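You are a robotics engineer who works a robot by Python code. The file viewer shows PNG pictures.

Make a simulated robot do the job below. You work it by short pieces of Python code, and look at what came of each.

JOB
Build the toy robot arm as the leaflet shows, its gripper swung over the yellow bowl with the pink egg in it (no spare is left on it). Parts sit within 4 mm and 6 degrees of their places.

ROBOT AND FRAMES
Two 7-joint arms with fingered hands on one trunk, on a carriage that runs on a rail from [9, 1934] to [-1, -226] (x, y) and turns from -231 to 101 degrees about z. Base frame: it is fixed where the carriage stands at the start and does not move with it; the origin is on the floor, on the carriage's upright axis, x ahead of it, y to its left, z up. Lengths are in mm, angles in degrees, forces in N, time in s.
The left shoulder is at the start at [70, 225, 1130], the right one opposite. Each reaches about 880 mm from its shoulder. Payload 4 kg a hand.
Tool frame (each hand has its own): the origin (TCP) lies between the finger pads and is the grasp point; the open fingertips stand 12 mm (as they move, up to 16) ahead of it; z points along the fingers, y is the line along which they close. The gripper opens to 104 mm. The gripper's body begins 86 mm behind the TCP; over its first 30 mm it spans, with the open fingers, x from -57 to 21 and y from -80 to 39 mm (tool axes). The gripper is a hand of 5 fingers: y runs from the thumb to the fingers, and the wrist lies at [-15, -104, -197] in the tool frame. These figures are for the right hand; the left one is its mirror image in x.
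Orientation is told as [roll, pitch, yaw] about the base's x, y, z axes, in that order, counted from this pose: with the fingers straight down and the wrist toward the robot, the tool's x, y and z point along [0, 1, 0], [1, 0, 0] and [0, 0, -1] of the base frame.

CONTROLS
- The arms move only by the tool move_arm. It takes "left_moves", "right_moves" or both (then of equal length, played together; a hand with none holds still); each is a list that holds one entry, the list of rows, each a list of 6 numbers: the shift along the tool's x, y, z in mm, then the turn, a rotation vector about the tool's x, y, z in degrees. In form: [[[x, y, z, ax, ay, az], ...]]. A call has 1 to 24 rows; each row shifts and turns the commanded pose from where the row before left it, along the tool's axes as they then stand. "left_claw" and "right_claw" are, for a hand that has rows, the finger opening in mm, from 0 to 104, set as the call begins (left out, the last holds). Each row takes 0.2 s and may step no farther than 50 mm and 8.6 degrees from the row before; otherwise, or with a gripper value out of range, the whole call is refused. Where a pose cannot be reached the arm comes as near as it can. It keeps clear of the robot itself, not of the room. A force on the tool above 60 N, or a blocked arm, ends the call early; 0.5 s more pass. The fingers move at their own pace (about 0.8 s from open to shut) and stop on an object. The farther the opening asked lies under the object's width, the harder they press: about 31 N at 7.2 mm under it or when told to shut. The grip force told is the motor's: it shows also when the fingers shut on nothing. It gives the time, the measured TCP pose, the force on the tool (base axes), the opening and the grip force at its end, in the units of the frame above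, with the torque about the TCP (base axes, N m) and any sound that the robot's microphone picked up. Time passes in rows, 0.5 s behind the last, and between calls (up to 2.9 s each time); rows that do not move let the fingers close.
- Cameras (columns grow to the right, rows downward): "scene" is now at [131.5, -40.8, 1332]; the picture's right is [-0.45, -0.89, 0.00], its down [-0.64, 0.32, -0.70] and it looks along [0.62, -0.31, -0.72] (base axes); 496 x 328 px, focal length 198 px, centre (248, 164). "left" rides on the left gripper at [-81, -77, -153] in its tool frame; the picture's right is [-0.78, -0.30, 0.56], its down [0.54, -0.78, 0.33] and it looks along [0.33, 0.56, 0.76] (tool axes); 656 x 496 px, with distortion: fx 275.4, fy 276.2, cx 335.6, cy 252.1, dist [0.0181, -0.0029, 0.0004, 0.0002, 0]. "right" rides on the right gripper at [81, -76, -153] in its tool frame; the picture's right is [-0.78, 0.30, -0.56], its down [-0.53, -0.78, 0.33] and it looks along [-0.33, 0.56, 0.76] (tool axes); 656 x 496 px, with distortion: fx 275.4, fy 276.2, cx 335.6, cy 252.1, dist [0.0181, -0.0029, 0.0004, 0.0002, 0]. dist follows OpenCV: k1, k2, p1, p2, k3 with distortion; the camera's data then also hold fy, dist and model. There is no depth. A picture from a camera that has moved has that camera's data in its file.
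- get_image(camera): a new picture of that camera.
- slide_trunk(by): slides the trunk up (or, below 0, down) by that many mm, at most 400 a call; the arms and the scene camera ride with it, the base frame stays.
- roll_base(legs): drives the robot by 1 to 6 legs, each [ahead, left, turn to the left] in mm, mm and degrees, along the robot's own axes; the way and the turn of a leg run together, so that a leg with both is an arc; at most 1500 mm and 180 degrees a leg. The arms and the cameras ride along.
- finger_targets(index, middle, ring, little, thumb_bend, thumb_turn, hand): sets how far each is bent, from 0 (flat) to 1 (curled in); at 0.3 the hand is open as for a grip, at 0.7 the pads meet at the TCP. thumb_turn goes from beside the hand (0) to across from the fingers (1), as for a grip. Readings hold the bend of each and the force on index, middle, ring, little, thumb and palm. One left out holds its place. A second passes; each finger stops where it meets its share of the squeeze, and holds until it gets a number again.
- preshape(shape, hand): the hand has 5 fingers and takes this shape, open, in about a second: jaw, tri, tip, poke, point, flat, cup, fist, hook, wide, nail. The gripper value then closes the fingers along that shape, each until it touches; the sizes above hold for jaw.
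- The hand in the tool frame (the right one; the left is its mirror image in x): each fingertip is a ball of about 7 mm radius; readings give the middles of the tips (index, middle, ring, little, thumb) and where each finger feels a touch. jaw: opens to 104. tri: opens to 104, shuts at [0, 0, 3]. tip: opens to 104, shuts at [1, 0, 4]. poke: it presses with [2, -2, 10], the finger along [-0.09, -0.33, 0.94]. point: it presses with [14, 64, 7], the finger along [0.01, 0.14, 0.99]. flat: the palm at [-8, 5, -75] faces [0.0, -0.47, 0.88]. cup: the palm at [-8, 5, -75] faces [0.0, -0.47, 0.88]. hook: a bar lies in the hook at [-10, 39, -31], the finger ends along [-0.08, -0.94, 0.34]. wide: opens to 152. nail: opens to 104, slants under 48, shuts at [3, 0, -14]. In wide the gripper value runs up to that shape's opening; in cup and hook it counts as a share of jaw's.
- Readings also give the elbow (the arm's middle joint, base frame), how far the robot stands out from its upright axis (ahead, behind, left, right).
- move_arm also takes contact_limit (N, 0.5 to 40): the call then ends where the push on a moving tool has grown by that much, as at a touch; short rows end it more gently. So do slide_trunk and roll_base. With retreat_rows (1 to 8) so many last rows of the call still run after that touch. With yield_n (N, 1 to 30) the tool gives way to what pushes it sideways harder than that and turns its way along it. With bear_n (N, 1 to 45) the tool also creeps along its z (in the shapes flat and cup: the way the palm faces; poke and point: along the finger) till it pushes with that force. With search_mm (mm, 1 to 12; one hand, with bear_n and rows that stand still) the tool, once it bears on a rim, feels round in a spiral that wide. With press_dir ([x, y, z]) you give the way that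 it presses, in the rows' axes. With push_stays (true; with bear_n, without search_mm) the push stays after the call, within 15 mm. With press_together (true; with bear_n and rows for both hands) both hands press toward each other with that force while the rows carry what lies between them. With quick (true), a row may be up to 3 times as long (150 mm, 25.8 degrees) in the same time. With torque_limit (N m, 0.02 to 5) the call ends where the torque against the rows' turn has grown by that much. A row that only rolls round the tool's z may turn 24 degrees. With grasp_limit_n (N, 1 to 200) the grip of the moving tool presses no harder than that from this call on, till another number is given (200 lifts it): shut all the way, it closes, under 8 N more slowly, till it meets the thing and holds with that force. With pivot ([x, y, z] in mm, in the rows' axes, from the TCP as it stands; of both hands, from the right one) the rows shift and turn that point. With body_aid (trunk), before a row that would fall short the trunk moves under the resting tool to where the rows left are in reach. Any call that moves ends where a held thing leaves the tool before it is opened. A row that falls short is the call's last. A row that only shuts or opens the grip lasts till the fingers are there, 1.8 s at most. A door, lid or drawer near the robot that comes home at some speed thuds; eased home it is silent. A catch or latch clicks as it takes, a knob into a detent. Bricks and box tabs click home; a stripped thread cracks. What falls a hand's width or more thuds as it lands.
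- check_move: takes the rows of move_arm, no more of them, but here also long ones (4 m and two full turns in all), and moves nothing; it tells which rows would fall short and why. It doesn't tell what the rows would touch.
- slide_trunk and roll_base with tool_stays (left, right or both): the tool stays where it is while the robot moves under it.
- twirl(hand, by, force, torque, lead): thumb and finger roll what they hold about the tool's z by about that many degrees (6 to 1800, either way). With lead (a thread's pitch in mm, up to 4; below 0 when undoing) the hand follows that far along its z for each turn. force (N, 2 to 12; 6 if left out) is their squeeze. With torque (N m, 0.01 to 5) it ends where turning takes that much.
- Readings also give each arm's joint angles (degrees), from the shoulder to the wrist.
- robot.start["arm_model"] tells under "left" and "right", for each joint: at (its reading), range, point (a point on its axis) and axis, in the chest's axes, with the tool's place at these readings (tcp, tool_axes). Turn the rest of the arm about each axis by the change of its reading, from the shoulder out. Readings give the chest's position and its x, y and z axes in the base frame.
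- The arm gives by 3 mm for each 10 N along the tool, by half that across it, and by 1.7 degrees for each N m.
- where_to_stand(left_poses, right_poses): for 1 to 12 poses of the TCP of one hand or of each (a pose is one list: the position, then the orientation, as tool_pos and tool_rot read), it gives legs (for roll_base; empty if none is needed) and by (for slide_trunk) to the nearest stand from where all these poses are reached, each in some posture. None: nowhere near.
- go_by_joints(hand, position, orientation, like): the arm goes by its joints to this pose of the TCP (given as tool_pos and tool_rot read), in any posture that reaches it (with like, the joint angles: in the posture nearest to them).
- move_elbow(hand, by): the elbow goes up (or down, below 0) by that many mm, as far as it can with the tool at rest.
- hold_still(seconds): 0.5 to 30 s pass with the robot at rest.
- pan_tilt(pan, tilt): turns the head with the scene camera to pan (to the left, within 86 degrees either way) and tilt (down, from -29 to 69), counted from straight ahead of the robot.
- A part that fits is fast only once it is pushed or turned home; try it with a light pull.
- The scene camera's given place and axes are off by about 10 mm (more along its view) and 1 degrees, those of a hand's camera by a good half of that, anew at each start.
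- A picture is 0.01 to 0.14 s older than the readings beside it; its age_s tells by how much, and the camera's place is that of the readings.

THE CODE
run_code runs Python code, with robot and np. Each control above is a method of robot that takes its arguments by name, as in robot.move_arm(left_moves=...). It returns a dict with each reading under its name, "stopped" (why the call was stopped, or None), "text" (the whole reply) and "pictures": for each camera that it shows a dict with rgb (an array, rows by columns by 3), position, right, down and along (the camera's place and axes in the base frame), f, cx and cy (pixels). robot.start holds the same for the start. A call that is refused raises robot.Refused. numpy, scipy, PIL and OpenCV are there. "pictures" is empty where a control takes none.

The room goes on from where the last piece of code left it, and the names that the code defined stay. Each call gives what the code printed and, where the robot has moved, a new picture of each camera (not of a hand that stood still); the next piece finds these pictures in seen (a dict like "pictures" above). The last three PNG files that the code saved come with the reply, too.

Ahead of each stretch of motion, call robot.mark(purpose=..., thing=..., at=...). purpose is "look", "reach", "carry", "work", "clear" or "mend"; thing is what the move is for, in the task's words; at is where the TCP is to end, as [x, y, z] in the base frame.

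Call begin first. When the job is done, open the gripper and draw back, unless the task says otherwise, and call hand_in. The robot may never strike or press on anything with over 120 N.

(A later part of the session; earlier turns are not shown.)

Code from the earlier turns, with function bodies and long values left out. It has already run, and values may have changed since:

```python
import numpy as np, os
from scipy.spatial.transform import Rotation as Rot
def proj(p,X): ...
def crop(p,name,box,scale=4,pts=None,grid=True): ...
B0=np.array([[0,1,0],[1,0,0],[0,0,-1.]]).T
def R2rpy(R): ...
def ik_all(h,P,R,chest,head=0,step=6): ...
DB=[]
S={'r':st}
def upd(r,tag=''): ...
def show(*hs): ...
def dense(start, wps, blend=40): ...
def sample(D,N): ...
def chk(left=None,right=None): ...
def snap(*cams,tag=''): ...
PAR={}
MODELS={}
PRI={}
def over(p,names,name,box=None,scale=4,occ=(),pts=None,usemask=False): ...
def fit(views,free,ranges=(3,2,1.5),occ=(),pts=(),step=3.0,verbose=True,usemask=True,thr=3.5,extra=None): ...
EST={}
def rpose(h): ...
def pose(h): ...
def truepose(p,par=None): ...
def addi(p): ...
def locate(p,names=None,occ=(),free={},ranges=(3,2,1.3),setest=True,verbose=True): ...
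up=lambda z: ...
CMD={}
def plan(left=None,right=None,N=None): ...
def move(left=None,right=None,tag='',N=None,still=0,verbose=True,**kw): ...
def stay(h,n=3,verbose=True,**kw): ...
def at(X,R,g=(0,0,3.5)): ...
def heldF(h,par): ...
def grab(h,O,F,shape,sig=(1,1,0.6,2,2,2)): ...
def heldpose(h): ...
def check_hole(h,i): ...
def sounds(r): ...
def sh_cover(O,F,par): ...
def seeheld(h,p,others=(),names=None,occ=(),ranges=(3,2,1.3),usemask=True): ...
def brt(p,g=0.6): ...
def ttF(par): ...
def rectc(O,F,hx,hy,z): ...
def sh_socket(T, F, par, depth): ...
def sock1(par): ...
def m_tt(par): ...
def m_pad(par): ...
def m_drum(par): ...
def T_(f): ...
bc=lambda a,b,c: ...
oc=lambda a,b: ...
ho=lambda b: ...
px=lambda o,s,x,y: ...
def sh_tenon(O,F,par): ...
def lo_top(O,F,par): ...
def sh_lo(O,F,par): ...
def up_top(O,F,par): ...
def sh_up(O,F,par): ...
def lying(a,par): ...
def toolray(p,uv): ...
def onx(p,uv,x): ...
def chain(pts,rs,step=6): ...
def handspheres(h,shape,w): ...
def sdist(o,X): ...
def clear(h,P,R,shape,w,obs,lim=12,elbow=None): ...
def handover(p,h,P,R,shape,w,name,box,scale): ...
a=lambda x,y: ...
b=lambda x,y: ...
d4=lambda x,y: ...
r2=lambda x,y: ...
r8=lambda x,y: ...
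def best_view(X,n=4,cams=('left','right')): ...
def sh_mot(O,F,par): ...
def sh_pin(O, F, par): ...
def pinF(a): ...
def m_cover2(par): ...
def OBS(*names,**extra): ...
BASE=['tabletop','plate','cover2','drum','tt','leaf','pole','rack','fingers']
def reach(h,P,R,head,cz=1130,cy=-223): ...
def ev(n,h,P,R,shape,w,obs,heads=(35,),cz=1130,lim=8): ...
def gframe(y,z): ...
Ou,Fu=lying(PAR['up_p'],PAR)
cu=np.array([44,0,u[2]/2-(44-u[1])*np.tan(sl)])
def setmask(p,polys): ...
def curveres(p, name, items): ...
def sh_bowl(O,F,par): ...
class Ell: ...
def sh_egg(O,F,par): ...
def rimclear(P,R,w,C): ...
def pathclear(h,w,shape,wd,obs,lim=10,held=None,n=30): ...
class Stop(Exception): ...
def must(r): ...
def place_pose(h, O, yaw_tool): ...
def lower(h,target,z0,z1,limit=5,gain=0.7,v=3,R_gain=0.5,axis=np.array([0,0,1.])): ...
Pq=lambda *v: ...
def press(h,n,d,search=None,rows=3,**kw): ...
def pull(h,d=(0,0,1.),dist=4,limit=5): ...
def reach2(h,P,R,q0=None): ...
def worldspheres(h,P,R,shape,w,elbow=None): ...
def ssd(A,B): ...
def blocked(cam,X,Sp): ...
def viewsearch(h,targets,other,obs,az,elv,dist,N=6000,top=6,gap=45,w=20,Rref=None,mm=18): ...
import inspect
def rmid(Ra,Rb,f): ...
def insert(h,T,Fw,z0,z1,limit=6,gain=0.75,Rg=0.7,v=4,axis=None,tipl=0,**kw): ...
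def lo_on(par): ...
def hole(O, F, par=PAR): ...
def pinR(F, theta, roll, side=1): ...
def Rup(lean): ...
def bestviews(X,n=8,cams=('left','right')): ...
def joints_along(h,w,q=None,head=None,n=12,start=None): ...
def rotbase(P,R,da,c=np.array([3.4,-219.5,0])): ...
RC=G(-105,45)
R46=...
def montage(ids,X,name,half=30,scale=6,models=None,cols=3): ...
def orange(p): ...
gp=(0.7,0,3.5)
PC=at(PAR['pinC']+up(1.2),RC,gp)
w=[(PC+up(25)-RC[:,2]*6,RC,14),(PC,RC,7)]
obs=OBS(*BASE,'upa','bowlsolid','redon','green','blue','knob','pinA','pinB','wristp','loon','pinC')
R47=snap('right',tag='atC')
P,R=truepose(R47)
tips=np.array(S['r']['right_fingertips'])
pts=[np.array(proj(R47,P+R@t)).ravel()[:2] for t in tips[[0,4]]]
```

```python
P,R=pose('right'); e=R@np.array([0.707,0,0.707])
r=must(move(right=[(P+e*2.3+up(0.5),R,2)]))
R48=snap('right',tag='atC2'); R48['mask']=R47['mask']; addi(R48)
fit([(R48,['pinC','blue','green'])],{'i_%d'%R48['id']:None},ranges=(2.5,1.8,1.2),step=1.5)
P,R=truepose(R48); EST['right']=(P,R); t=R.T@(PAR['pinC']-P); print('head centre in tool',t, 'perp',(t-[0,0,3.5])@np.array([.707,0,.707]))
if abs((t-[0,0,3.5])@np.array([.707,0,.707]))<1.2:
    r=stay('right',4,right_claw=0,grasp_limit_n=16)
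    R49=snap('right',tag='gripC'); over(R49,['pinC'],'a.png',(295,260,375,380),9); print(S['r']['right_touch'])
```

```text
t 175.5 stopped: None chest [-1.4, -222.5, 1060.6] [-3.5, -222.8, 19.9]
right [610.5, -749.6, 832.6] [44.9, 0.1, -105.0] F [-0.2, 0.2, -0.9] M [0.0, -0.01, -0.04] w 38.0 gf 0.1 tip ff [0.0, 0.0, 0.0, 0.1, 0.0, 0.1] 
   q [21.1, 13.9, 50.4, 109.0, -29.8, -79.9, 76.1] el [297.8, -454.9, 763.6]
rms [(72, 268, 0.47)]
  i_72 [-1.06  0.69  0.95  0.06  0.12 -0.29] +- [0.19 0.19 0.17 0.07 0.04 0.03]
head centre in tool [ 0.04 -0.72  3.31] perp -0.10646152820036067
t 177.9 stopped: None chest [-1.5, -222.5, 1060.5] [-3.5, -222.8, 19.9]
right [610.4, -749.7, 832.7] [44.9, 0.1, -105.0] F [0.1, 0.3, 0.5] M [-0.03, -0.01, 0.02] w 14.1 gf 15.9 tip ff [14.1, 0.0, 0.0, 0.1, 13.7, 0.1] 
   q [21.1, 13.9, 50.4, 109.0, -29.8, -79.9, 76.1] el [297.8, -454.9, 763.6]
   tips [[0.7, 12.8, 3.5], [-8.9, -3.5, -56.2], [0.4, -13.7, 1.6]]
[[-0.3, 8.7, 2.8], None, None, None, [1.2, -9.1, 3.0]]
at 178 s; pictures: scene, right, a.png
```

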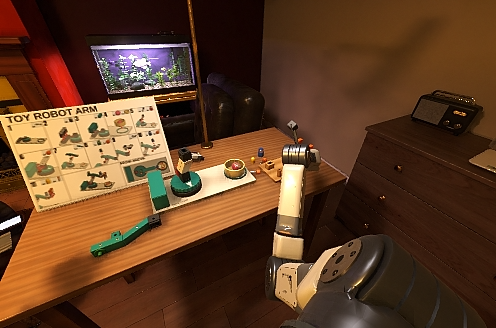

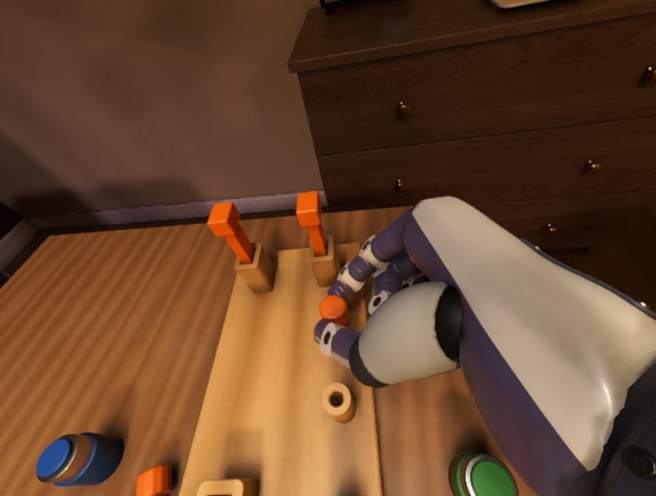

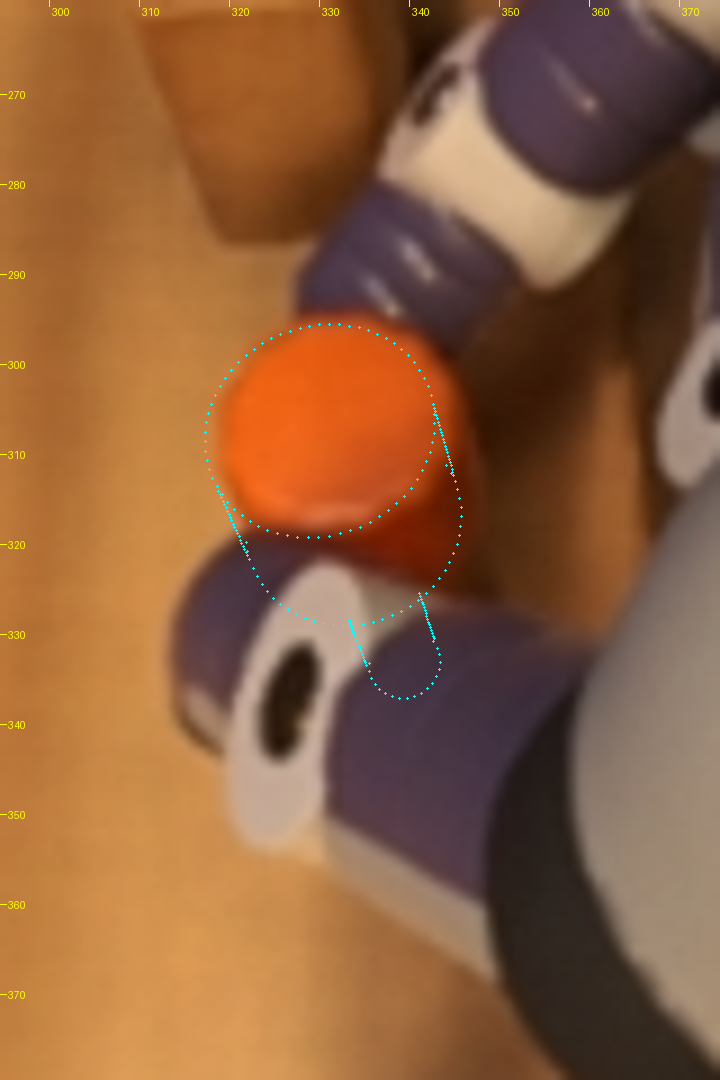

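```python
grab('right',PAR['pinC'].copy(),B0.copy(),sh_pin,sig=(1,1,1,3,3,3))
obs=OBS(*BASE,'upa','bowlsolid','redon','green','blue','knob','pinA','pinB','wristp','loon')
P0,R0_=pose('right')
Ft=sock1(PAR)[1]; H1=hole(*sock1(PAR))
def pin_tool(h,O,d,Rref):
    # tool pose with the held pin's head centre at O and its shaft along d, nearest to Rref
    t,Rr=heldF(h,PAR); s=Rref@Rr[:,2]; c=np.cross(s,d); n=np.linalg.norm(c)
    R=(Rot.from_rotvec(c/n*np.arctan2(n,s@d)).as_matrix() if n>1e-9 else np.eye(3))@Rref
    return np.array(O)-R@t,R
Rref=pinR(Ft,45,10,-1)
Pp,Rp=pin_tool('right',H1-Ft[:,1]*(35+5),Ft[:,1],Rref); print(Pp,R2rpy(Rp),np.degrees(Rot.from_matrix(Rp@R0_.T).magnitude()))
w1=[(P0+up(40),R0_,8)]
w2=[(np.array([600,-690,915.]),rmid(R0_,Rp,0.1),30),(np.array([590,-520,940.]),rmid(R0_,Rp,0.45),40),(np.array([585,-330,945.]),rmid(R0_,Rp,0.85),40),(np.array([640,-255,925.]),Rp,30),(Pp+up(22)-Ft[:,1]*3,Rp,20),(Pp,Rp,8)]
pathclear('right',w1+w2,'tip',16,obs,25,held=True,n=60)
joints_along('right',w1+w2,n=14)
c=chk(right=w1+w2)
```

```text
[ 686.53 -264.88  858.46] [-45.38 -10.    12.93] 130.7279885935801
path: [(-6.3, ('held', 'rack'), 0), (4.4, ('thumb', 'rack'), 0), (5.0, ('held', 'tt'), 59), (6.7, ('index', 'rack'), 0), (7.0, ('held', 'loon'), 56), (7.7, ('index', 'cover2'), 59), (7.7, ('thumb', 'cover2'), 59), (7.8, ('held', 'cover2'), 59), (15.9, ('thumb', 'tt'), 59), (16.2, ('thumb', 'drum'), 59), (17.2, ('held', 'drum'), 59), (18.0, ('held', 'tabletop'), 0), (18.8, ('index', 'loon'), 43), (18.9, ('index', 'fingers'), 0), (20.7, ('index', 'tt'), 59), (21.0, ('index', 'drum'), 59), (23.1, ('held', 'redon'), 59)]
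[ 612. -751.  843.] [ 22.  15.  50. 109. -30. -82.  75.] [ 301. -463.  765.] 416
[ 611. -749.  862.] [ 24.  16.  50. 110. -30. -84.  73.] [ 313. -463.  771.] 411
[ 607. -728.  888.] [ 24.  17.  45. 114. -31. -89.  70.] [ 315. -470.  774.] 393
[ 599. -669.  917.] [ 22.  18.  36. 122. -33. -96.  61.] [ 309. -475.  771.] 355
[ 595. -608.  927.] [  20.   20.   25.  127.  -34. -102.   53.] [ 301. -486.  770.] 328
[ 592. -546.  936.] [  21.   21.   13.  131.  -37. -107.   42.] [ 309. -485.  774.] 312
[ 589. -485.  941.] [  25.   23.    0.  132.  -39. -112.   32.] [ 327. -484.  785.] 307
[ 587. -424.  943.] [  29.   19.  -10.  130.  -42. -114.   19.] [ 342. -451.  789.] 314
[ 586. -364.  944.] [  33.   12.  -17.  127.  -46. -115.    4.] [ 350. -403.  792.] 331
[ 604. -305.  938.] [  38.    8.  -23.  119.  -44. -114.   -4.] [ 362. -372.  805.] 372
[ 645. -261.  918.] [  42.    6.  -26.  106.  -37. -109.   -7.] [ 375. -357.  819.] 429
[ 678. -261.  886.] [  41.    7.  -25.   99.  -36. -102.   -2.] [ 373. -364.  815.] 458
[ 686. -264.  868.] [ 39.   8. -25.  98. -35. -99.  -1.] [ 368. -370.  810.] 465
[ 687. -265.  858.] [ 38.   8. -25.  97. -35. -98.   0.] [ 365. -372.  806.] 466
check (32 rows): every row is in reach
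right fingertips at the last pose, as now bent (base frame): [[699.0, -265.0, 858.0], [667.0, -236.0, 903.0], [663.0, -243.0, 920.0], [661.0, -247.0, 931.0], [673.0, -270.0, 855.0]]
at 178 s; pictures: scene
```

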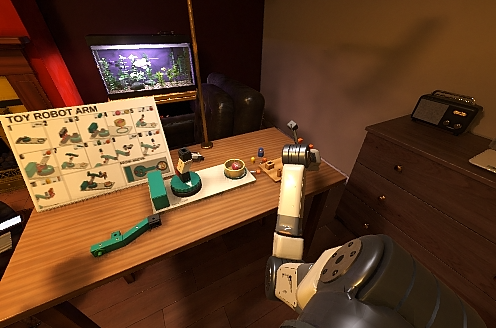

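```python
def joints_along(h,w,q=None,head=None,n=12,start=None,dz=0):
    D=dense(start or pose(h),w); Ps,Rs=sample(D,n); q=np.array(S['r'][h+'_joint angles']) if q is None else np.array(q,float)
    head=S['r']['robot x, y, heading'][2] if head is None else head
    for p_,r_ in zip(Ps,Rs):
        qs,el,L=ik_all(h,p_,r_,np.array(S['r']['chest position'])+up(dz),head,step=3)
        if len(qs)==0: print('none');continue
        i=np.argmin(((qs-q)**2).sum(1)); q=qs[i]; print(np.round(p_),np.round(q),np.round(el[i]),round(L))
    return q
w2=[(np.array([605,-680,915.]),rmid(R0_,Rp,0.12),35),(np.array([600,-520,915.]),rmid(R0_,Rp,0.45),45),(np.array([585,-330,920.]),rmid(R0_,Rp,0.85),45),(np.array([630,-255,915.]),Rp,35),(Pp+up(22)-Ft[:,1]*3,Rp,22),(Pp,Rp,10)]
joints_along('right',w2,n=12,start=(P0+up(80),R0_),dz=80)
pathclear('right',w1+w2,'tip',16,obs,25,held=True,n=60)
Rl=Rup(15)
for cz in (1060,1140):
    ev(' pickU','right',at(Ou+Fu@cu,Fu@Rl),Fu@Rl,'tri',40,OBS(*BASE,'loon'),heads=(20,),cz=cz,lim=8)
    O2,F2=lo_on(PAR); T2=lo_top(O2,F2,PAR)+up(1.3); ev(' placeU','right',at(T2+F2@cu,F2@Rl),F2@Rl,'tri',18,obs,heads=(20,),cz=cz,lim=8)
```

```text
[ 608. -710.  914.] [ 17.  12.  45. 114. -31. -82.  73.] [ 275. -453.  830.] 394
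[ 604. -648.  915.] [ 13.  10.  35. 120. -35. -84.  65.] [ 249. -447.  820.] 366
[ 602. -592.  915.] [  9.  11.  25. 124. -38. -87.  59.] [ 233. -453.  815.] 348
[ 600. -536.  915.] [  9.  10.  15. 126. -42. -89.  49.] [ 228. -449.  814.] 338
[ 597. -481.  916.] [  9.  11.   5. 126. -46. -92.  40.] [ 233. -445.  814.] 333
[ 593. -426.  917.] [ 12.  11.  -5. 126. -48. -96.  29.] [ 246. -439.  818.] 336
[ 588. -370.  919.] [  16.   11.  -15.  124.  -48. -100.   19.] [ 266. -428.  824.] 346
[ 596. -315.  919.] [  22.    8.  -22.  118.  -47. -102.    8.] [ 287. -399.  833.] 374
[ 631. -265.  912.] [  29.    6.  -25.  107.  -42. -100.   -1.] [ 317. -372.  852.] 426
[ 670. -260.  890.] [ 31.   6. -24.  98. -40. -94.   3.] [ 329. -369.  859.] 465
[ 686. -263.  869.] [ 31.   6. -23.  93. -40. -90.   5.] [ 329. -372.  859.] 483
[ 687. -265.  858.] [ 30.   6. -23.  93. -40. -89.   6.] [ 326. -375.  857.] 485
path: [(-6.3, ('held', 'rack'), 0), (4.3, ('thumb', 'rack'), 0), (5.0, ('held', 'tt'), 59), (6.6, ('index', 'rack'), 0), (7.2, ('held', 'loon'), 56), (7.7, ('index', 'cover2'), 59), (7.7, ('thumb', 'cover2'), 59), (7.8, ('held', 'cover2'), 59), (15.9, ('thumb', 'tt'), 59), (16.2, ('thumb', 'drum'), 59), (17.2, ('held', 'drum'), 59), (17.9, ('held', 'tabletop'), 0), (18.9, ('index', 'fingers'), 0), (19.9, ('index', 'loon'), 42), (20.7, ('index', 'tt'), 59), (21.0, ('index', 'drum'), 59), (23.1, ('held', 'redon'), 59), (24.4, ('ring', 'loon'), 44)]
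 pickU:  [h20 m33 L411 [92, 48, -107, 110, 54, -47, 79]] [(4.1, 'middle', 'tabletop'), (6.6, 'thumb', 'tabletop')]
 placeU:  [h20 m39 L436 [8, 76, -2, 104, 123, -53, 102]] [(7.4, 'index', 'loon')]
 pickU:  [h20 m38 L433 [81, 46, -106, 105, 42, -43, 83]] [(4.1, 'middle', 'tabletop'), (6.6, 'thumb', 'tabletop')]
 placeU:  [h20 m42 L448 [2, 68, -2, 102, 118, -51, 95]] [(7.4, 'index', 'loon')]
at 178 s; pictures: none, as the robot has not moved
```

```python
robot.mark(purpose='carry',thing='pin',at=[float(x) for x in Pp])
r=robot.slide_trunk(by=80,contact_limit=5); upd(r); EST['right']=None; EST['left']=None; CMD['right']=None; CMD['left']=None; show('right'); print(sounds(r)); must(r)
R50=snap('right',tag='liftC'); S50=snap('scene')
over(R50,['held_right','rack'],'a.png',(295,260,375,380),9)
print(S['r']['right_touch'])
crop(S50,'b.png',(250,110,340,200),10)
```

```text
t 183.5 stopped: None chest [-0.3, -222.8, 1137.2] [-3.5, -222.8, 19.9]
right [609.7, -749.7, 912.4] [44.9, 0.1, -105.0] F [0.8, -0.1, -0.5] M [-0.01, -0.01, 0.0] w 14.5 gf 15.4 tip ff [14.3, 0.1, 0.1, 0.0, 14.4, 0.0] 
   q [21.3, 14.0, 50.3, 109.1, -29.8, -80.2, 75.9] el [295.5, -457.2, 838.2]
[]
[[1.4, 8.6, 2.8], None, None, None, [1.7, -9.1, 3.3]]
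at 184 s; pictures: scene, right, left, a.png, b.png
```

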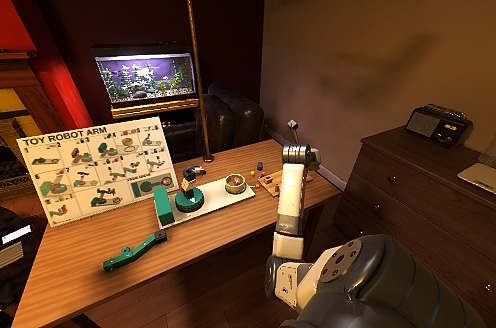

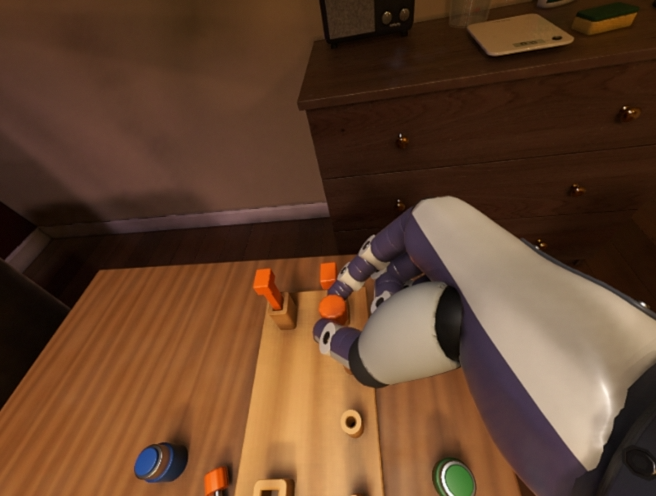

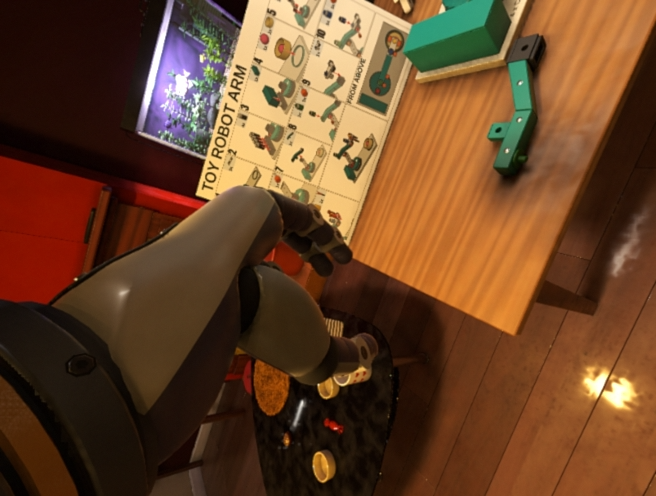

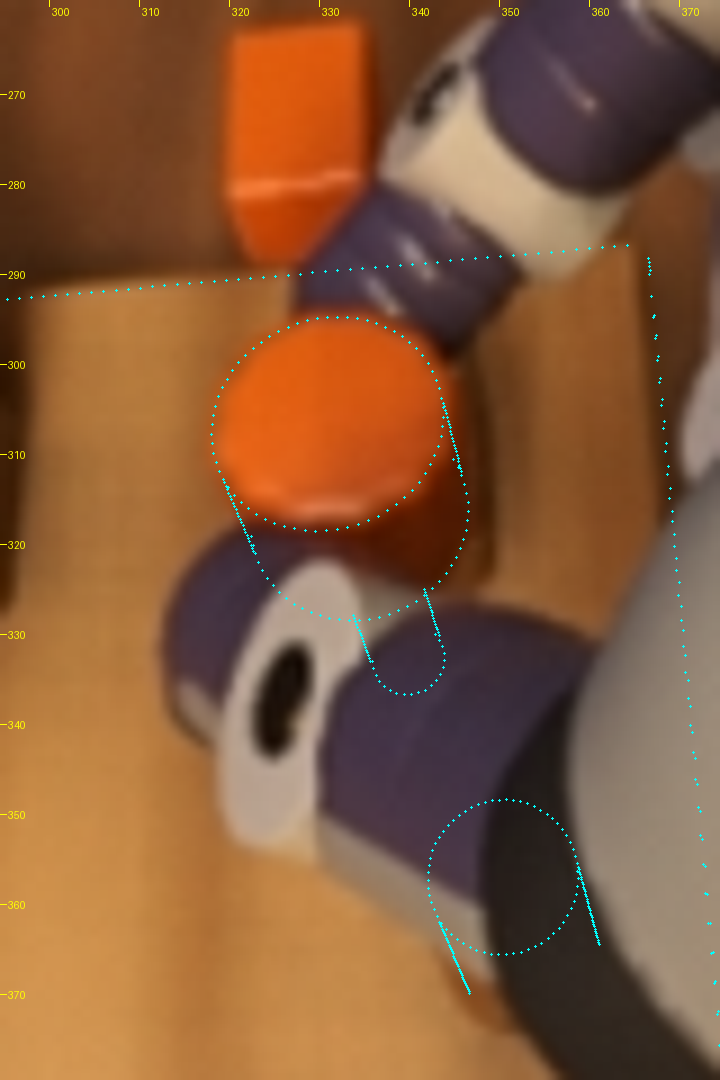

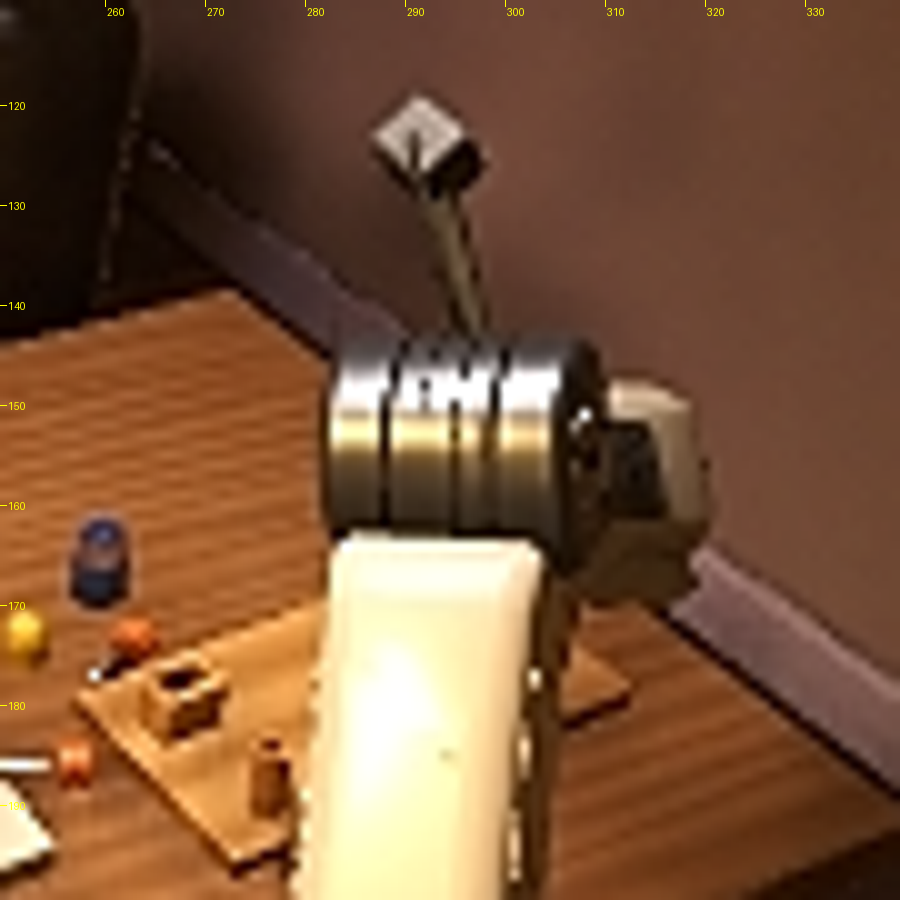

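```python
P0,R0_=pose('right')
w2=[(np.array([605,-680,915.]),rmid(R0_,Rp,0.12),40),(np.array([600,-520,915.]),rmid(R0_,Rp,0.45),48),(np.array([585,-330,920.]),rmid(R0_,Rp,0.85),48),(np.array([630,-255,915.]),Rp,38),(Pp+up(24)-Ft[:,1]*2,Rp,25),(Pp+up(8),Rp,10)]
print(len(plan(right=w2)['right']))
pathclear('right',w2,'tip',16,obs,20,held=True,n=60)
c=chk(right=w2)
if 'every row is in reach' in c['text']:
    r=must(move(right=w2))
    R51=snap('right',tag='prepin1'); S51=snap('scene')
    crop(R51,'a.png',(260,230,420,400),6)
    over(R51,['held_right','tt','loon','cover2','redon','plate'],'b.png',(0,0,656,496),1.8)
```

```text
24
path: [(5.0, ('held', 'tt'), 59), (5.9, ('held', 'loon'), 58), (10.6, ('held', 'cover2'), 59), (13.1, ('index', 'cover2'), 59), (13.6, ('thumb', 'cover2'), 59)]
check (24 rows): every row is in reach
right fingertips at the last pose, as now bent (base frame): [[702.0, -263.0, 866.0], [670.0, -232.0, 913.0], [666.0, -239.0, 929.0], [664.0, -245.0, 940.0], [676.0, -267.0, 862.0]]
t 188.7 stopped: None chest [-1.0, -222.1, 1139.7] [-3.5, -222.7, 19.9]
right [688.4, -264.2, 867.1] [-45.5, -10.3, 12.8] F [0.5, 0.9, -0.4] M [0.0, 0.01, 0.01] w 14.4 gf 15.9 tip ff [14.4, 0.1, 0.1, 0.0, 14.3, 0.1] 
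   q [33.4, 11.2, -29.3, 92.9, -34.8, -92.8, 10.5] el [349.5, -396.9, 868.4]
at 189 s; pictures: scene, right, a.png, b.png
```

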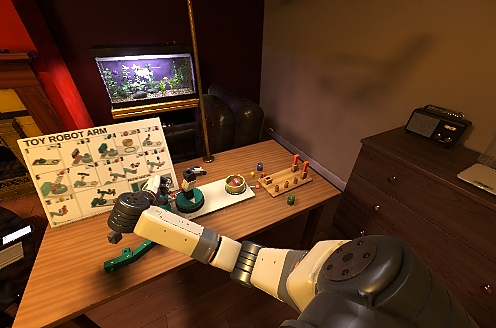

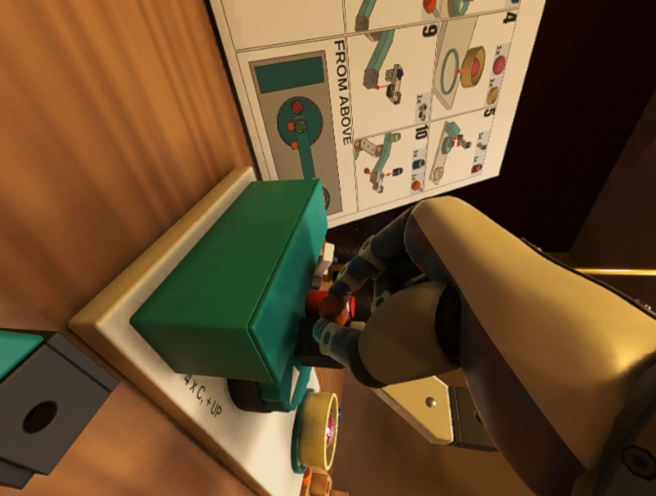

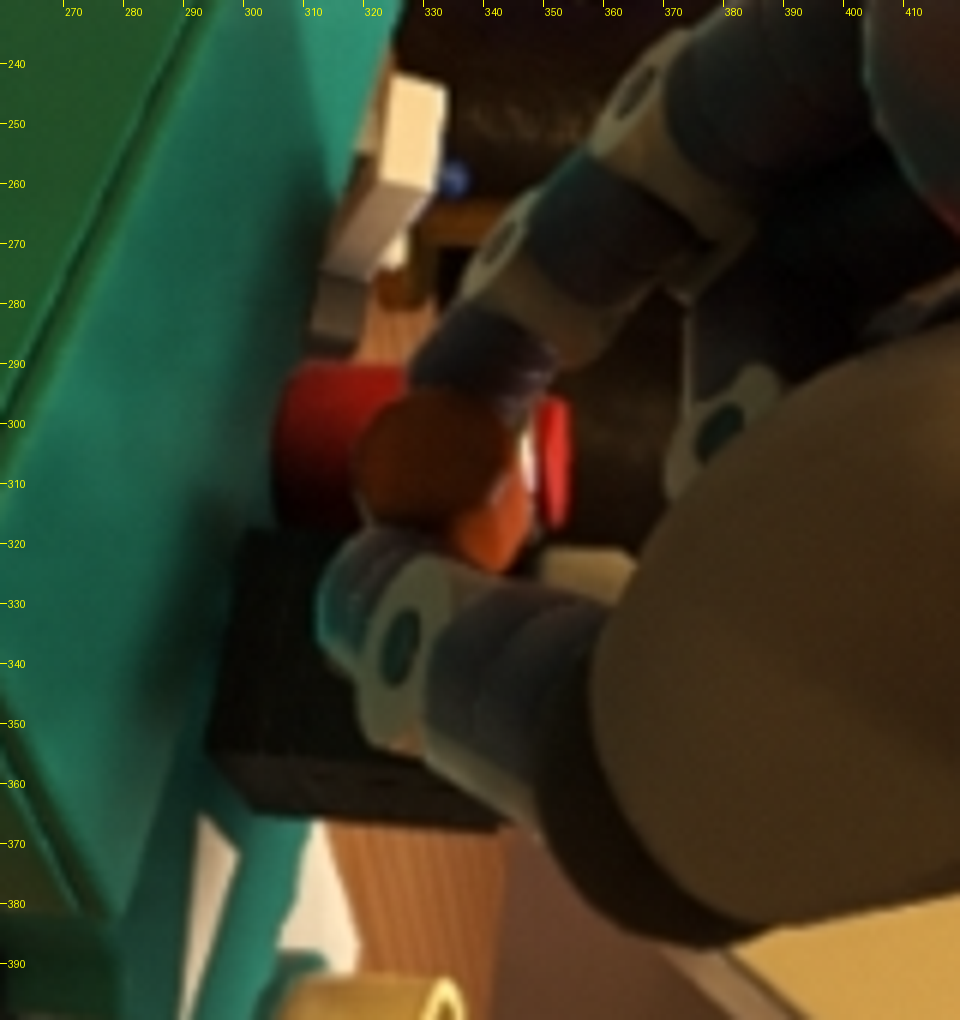

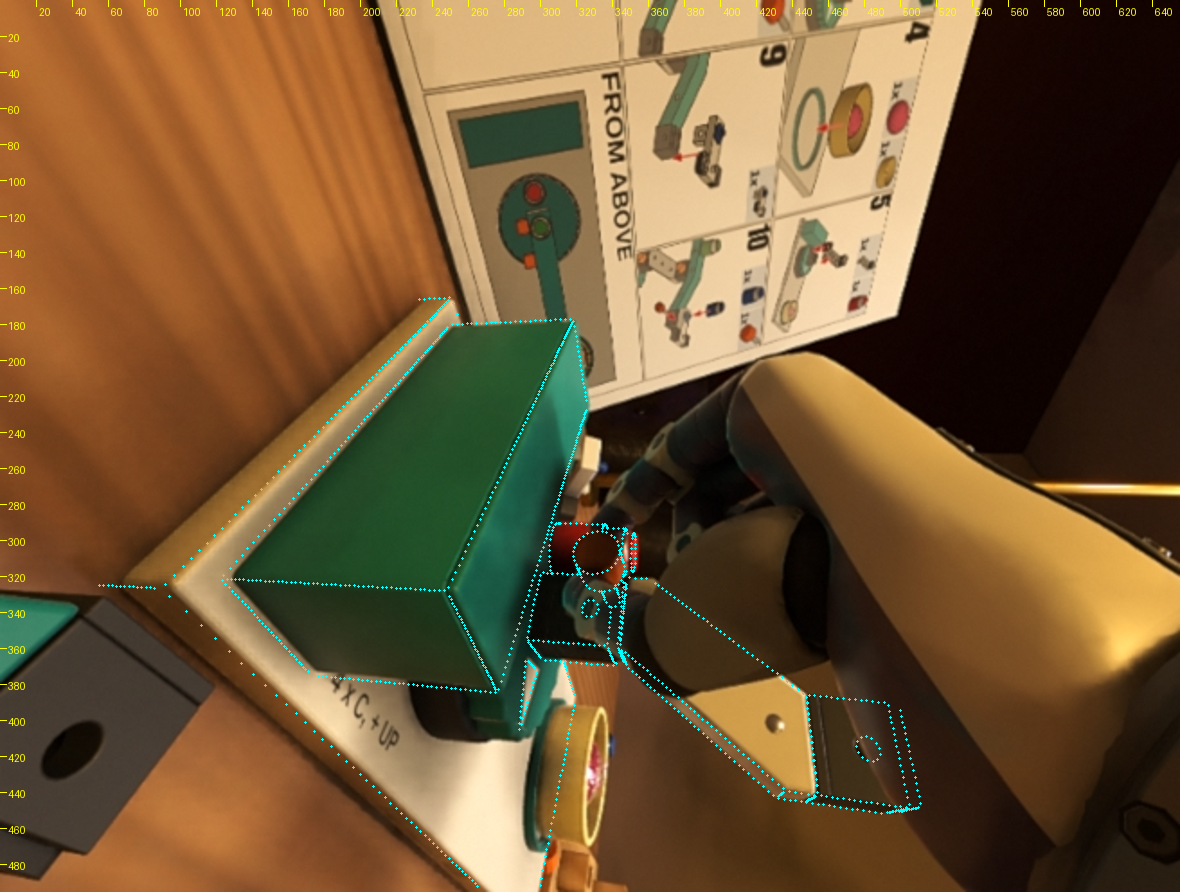

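```python
handpin=[(311,330),(318,318),(328,317),(334,322),(350,327),(361,328),(372,308),(371,280),(356,292),(347,300),(335,294),(326,292),(345,258),(372,232),(410,195),(656,190),(656,496),(540,496),(470,400),(455,372),(380,390),(360,382),(348,366),(325,356),(317,345)]
setmask(R51,[handpin])
print(R51['position'])
locate(R51,['plate','leaf','cover2','drum','tt','loon','redon','bowlon'],occ=['held_right'])
from PIL import Image
ims=[crop(brt(p,g),'/tmp/t.bmp',(310,288,356,334),14) for p,g in ((R48,0.8),(R49,0.7),(R50,0.6),(R51,0.5))]
M=Image.new('RGB',(1288,1288))
for k,im in enumerate(ims): M.paste(im,((k%2)*644,(k//2)*644))
M.save('a.png')
over(brt(R51,0.5),['held_right','tt','loon','cover2','redon'],'b.png',(280,280,370,380),10,occ=[])
```

```text
[ 570.7 -123.1  902.6]
rms [(76, 820, 0.41)]
  i_76 [-0.98 -0.46 -1.5  -0.05  0.09 -0.04] +- [0.07 0.07 0.06 0.02 0.02 0.01]
  tool [ 688.68 -264.51  867.62] [-45.73 -10.34  12.92] | minus est [1.41 0.1  0.91] | minus reading [ 0.28 -0.31  0.52]
at 189 s; pictures: a.png, b.png
```

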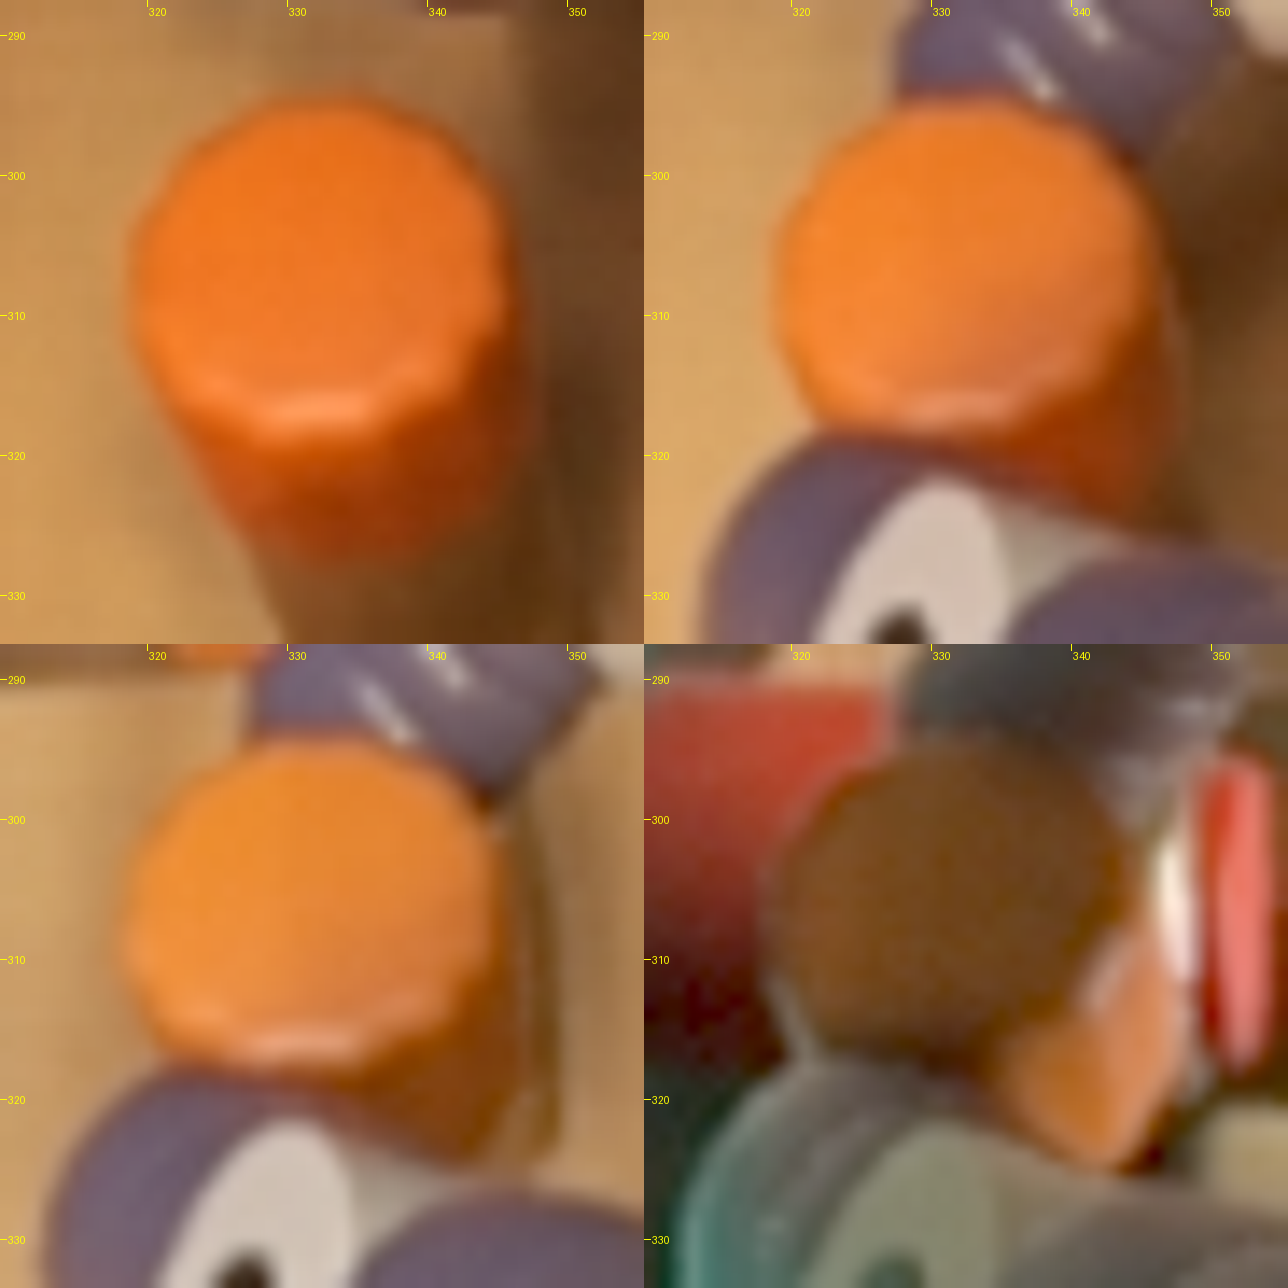

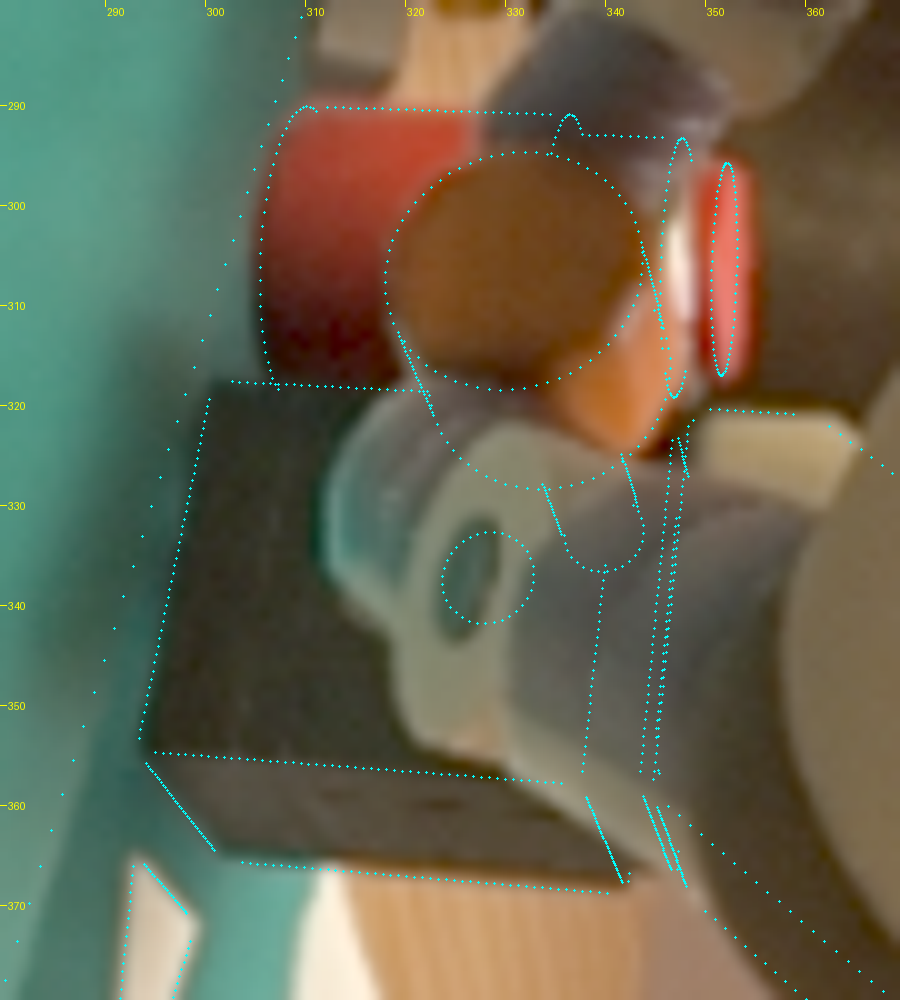

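```python
MODELS['heldhead']=lambda par:None
def tipinfo(h,Hh,F):
    O,Fp=heldpose(h); tip=O+Fp[:,2]*35; print('tip-hole',F.T@(tip-Hh),'dir',np.degrees(F.T@Fp[:,2])[[0,2]],'head',F.T@(O-Hh))
tipinfo('right',H1,Ft)
est=EST['right']
mk=[[(311,330),(318,317),(328,317.5),(335,320),(341,323.5),(350,326),(361,328),(372,345),(325,360)],[(326,280),(326,293),(335,293),(346,300),(356,290)]]
res=[]
for p in (R48,R49,R50,R51):
    q=brt(p,0.6); q.pop('lab',None); addi(q)
    if p is R48: setmask(q,[[(325,327),(345,324),(350,345),(325,345)]])
    else: setmask(q,mk)
    PAR['held_right']=np.zeros(6)
    fit([(q,['held_right'])],{'held_right':None},ranges=(2,1.3,1.0),step=1.0)
    t,Rr=heldF('right',PAR); print('   head',t,'tip',t+Rr[:,2]*35); res.append(PAR['held_right'].copy())
PAR['held_right']=np.zeros(6); t,Rr=heldF('right',PAR); print('prior head',t,'tip',t+Rr[:,2]*35)
```

```text
tip-hole [-2.15 -4.87  9.39] dir [0.07 0.35] head [ -2.19 -39.87   9.18]
rms [(72, 118, 0.39)]
  held_right [-0.04  0.08 -0.51 -1.17  1.47 -1.22] +- [0.32 0.3  0.6  2.5  0.7  2.6 ]
   head [-0.02 -0.64  2.81] tip [-23.95   0.37  28.33]
rms [(73, 87, 0.32)]
  held_right [ 0.27 -0.44 -1.36 -0.03  0.76  0.01] +- [0.36 0.39 0.68 2.62 0.66 2.67]
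   head [ 0.31 -1.16  1.95] tip [-23.95  -1.17  27.18]
rms [(74, 98, 0.33)]
  held_right [ 0.37 -0.19 -0.97  0.95  1.27  0.97] +- [0.36 0.38 0.66 2.55 0.59 2.64]
   head [ 0.42 -0.9   2.33] tip [-23.6   -1.76  27.76]
rms [(76, 69, 0.42)]
  held_right [-0.43  0.85 -0.19 -0.88 -3.65 -0.93] +- [0.39 0.37 0.7  2.66 0.69 2.54]
   head [-0.39  0.13  3.13] tip [-26.51   0.88  26.42]
prior head [ 0.04 -0.72  3.31] tip [-24.55  -0.74  28.21]
at 189 s; pictures: none, as the robot has not moved
```

```python
PAR['held_right']=np.array([0,0.1,-0.3,0,-1.5,0.]); EST['right']=est
tipinfo('right',H1,Ft)
def pin_to(h,Hh,F,gap,gain=1.0,v=3,off=(0,0),**kw):
    O,Fp=heldpose(h); tip=O+Fp[:,2]*35; d=F.T@(tip-Hh)
    want=Hh+F@np.array([off[0]+(d[0]-off[0])*(1-gain),-gap,off[1]+(d[2]-off[1])*(1-gain)])
    P,R=pin_tool(h,want-F[:,1]*35,F[:,1],pose(h)[1])
    return move(**{h:[(P,R,v)]},**kw)
r=must(pin_to('right',H1,Ft,3.0,gain=0.93,v=3,contact_limit=4))
R52=snap('right',tag='prepin1b'); R52['mask']=R51['mask']
locate(R52,['plate','leaf','cover2','drum','tt','loon','redon','bowlon'],occ=['held_right'])
tipinfo('right',H1,Ft)
over(brt(R52,0.5),['held_right','tt','loon','cover2','redon'],'b.png',(280,280,370,380),10,occ=[])
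```

```text
tip-hole [-2.05 -5.1  10.51] dir [0.34 1.82] head [ -2.25 -40.08   9.4 ]
t 189.8 stopped: None chest [-1.2, -221.8, 1139.5] [-3.5, -222.7, 19.9]
right [686.1, -267.3, 858.0] [-43.8, -10.2, 13.1] F [-0.4, -0.6, -0.8] M [0.02, -0.01, 0.02] w 14.4 gf 15.7 tip ff [14.4, 0.0, 0.0, 0.1, 14.3, 0.0] 
   q [32.6, 12.7, -29.7, 93.7, -32.4, -92.4, 12.3] el [345.2, -404.8, 869.6]
rms [(78, 775, 0.49)]
  i_78 [ 0.4   0.14  1.02 -0.03  0.08  0.02] +- [0.08 0.08 0.06 0.02 0.02 0.02]
  tool [ 686.57 -266.71  858.02] [-43.84 -10.34  13.08] | minus est [-0.13  0.46 -0.6 ] | minus reading [0.47 0.59 0.02]
tip-hole [ 0.18 -3.48 -0.3 ] dir [-0.16 -0.04] head [  0.28 -38.48  -0.27]
at 190 s; pictures: scene, right, b.png
```

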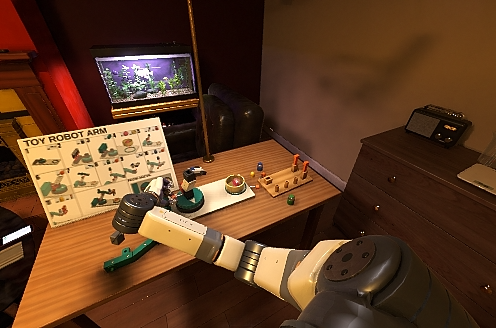

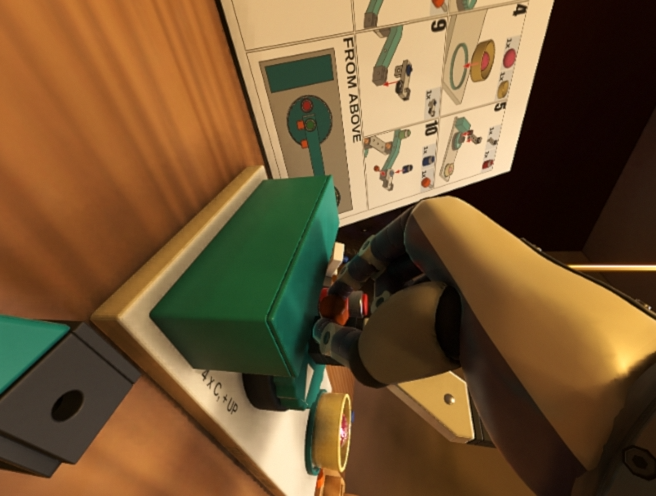

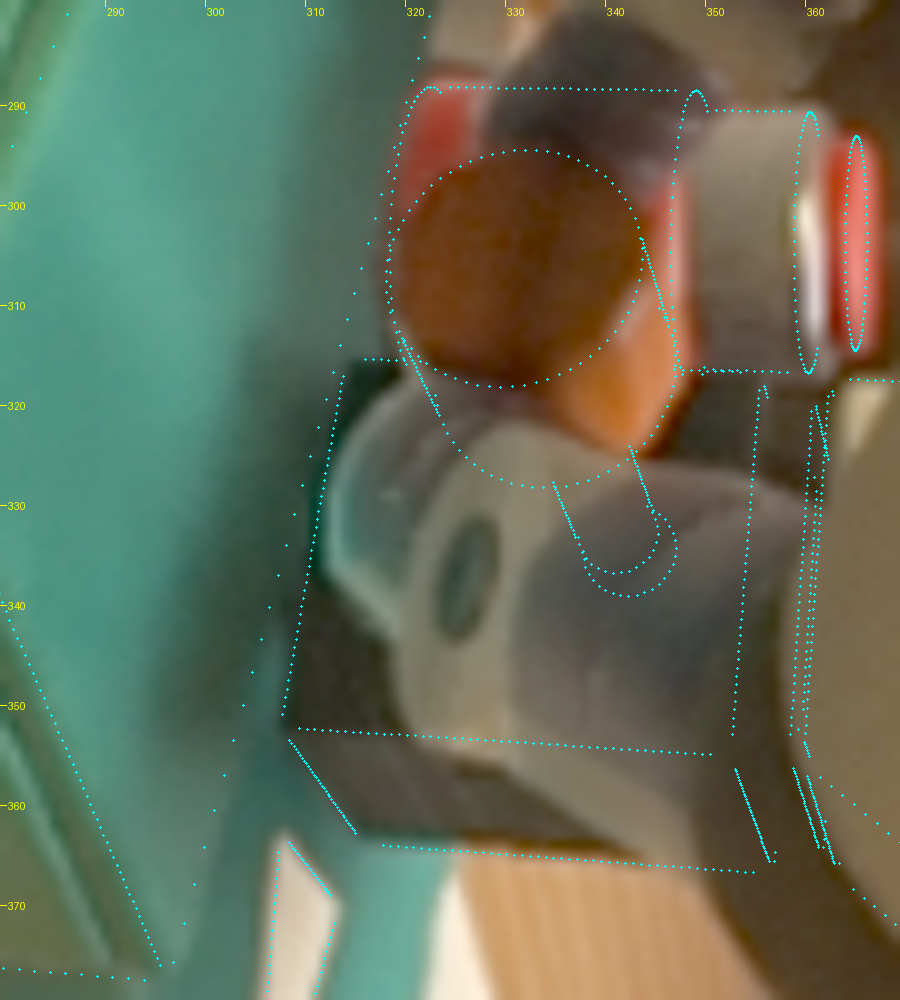

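```python
robot.mark(purpose='work',thing='pin',at=[float(x) for x in pose('right')[0]+Ft[:,1]*31])
P,R=pose('right'); d=Ft[:,1]
r=move(right=[(P+d*12+up(0.3),R,1.3,0),(P+d*28+up(0.3),R,2.2)],contact_limit=3)
tipinfo('right',H1,Ft)
R53=snap('right',tag='pin1in'); R53['mask']=R51['mask']
locate(R53,['plate','leaf','cover2','drum','tt','loon','redon','bowlon'],occ=['held_right'])
tipinfo('right',H1,Ft)
over(brt(R53,0.5),['held_right','tt','loon','cover2','redon'],'b.png',(280,280,370,380),10,occ=[])
```

```text
t 193.9 stopped: None chest [-1.2, -221.9, 1139.5] [-3.5, -222.7, 19.9]
right [692.8, -293.2, 858.9] [-43.8, -10.2, 13.1] F [-0.5, 0.5, 0.8] M [0.0, -0.01, 0.03] w 14.5 gf 15.7 tip ff [13.8, 0.0, 0.0, 0.1, 14.6, 0.1] 
   q [31.3, 15.5, -27.4, 95.5, -30.3, -90.8, 11.1] el [347.0, -421.1, 870.4]
tip-hole [ 0.12 24.2   0.24] dir [-0.16 -0.04] head [  0.21 -10.8    0.26]
rms [(79, 735, 0.49)]
  i_79 [ 0.07  0.23 -0.95  0.15 -0.12 -0.03] +- [0.09 0.06 0.05 0.02 0.02 0.01]
  tool [ 693.26 -293.58  859.18] [-43.7  -10.16  13.15] | minus est [0.45 0.1  0.63] | minus reading [ 0.46 -0.38  0.28]
tip-hole [-0.41 24.2   0.78] dir [-0.26 -0.17] head [ -0.25 -10.8    0.88]
at 194 s; pictures: scene, right, b.png
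```

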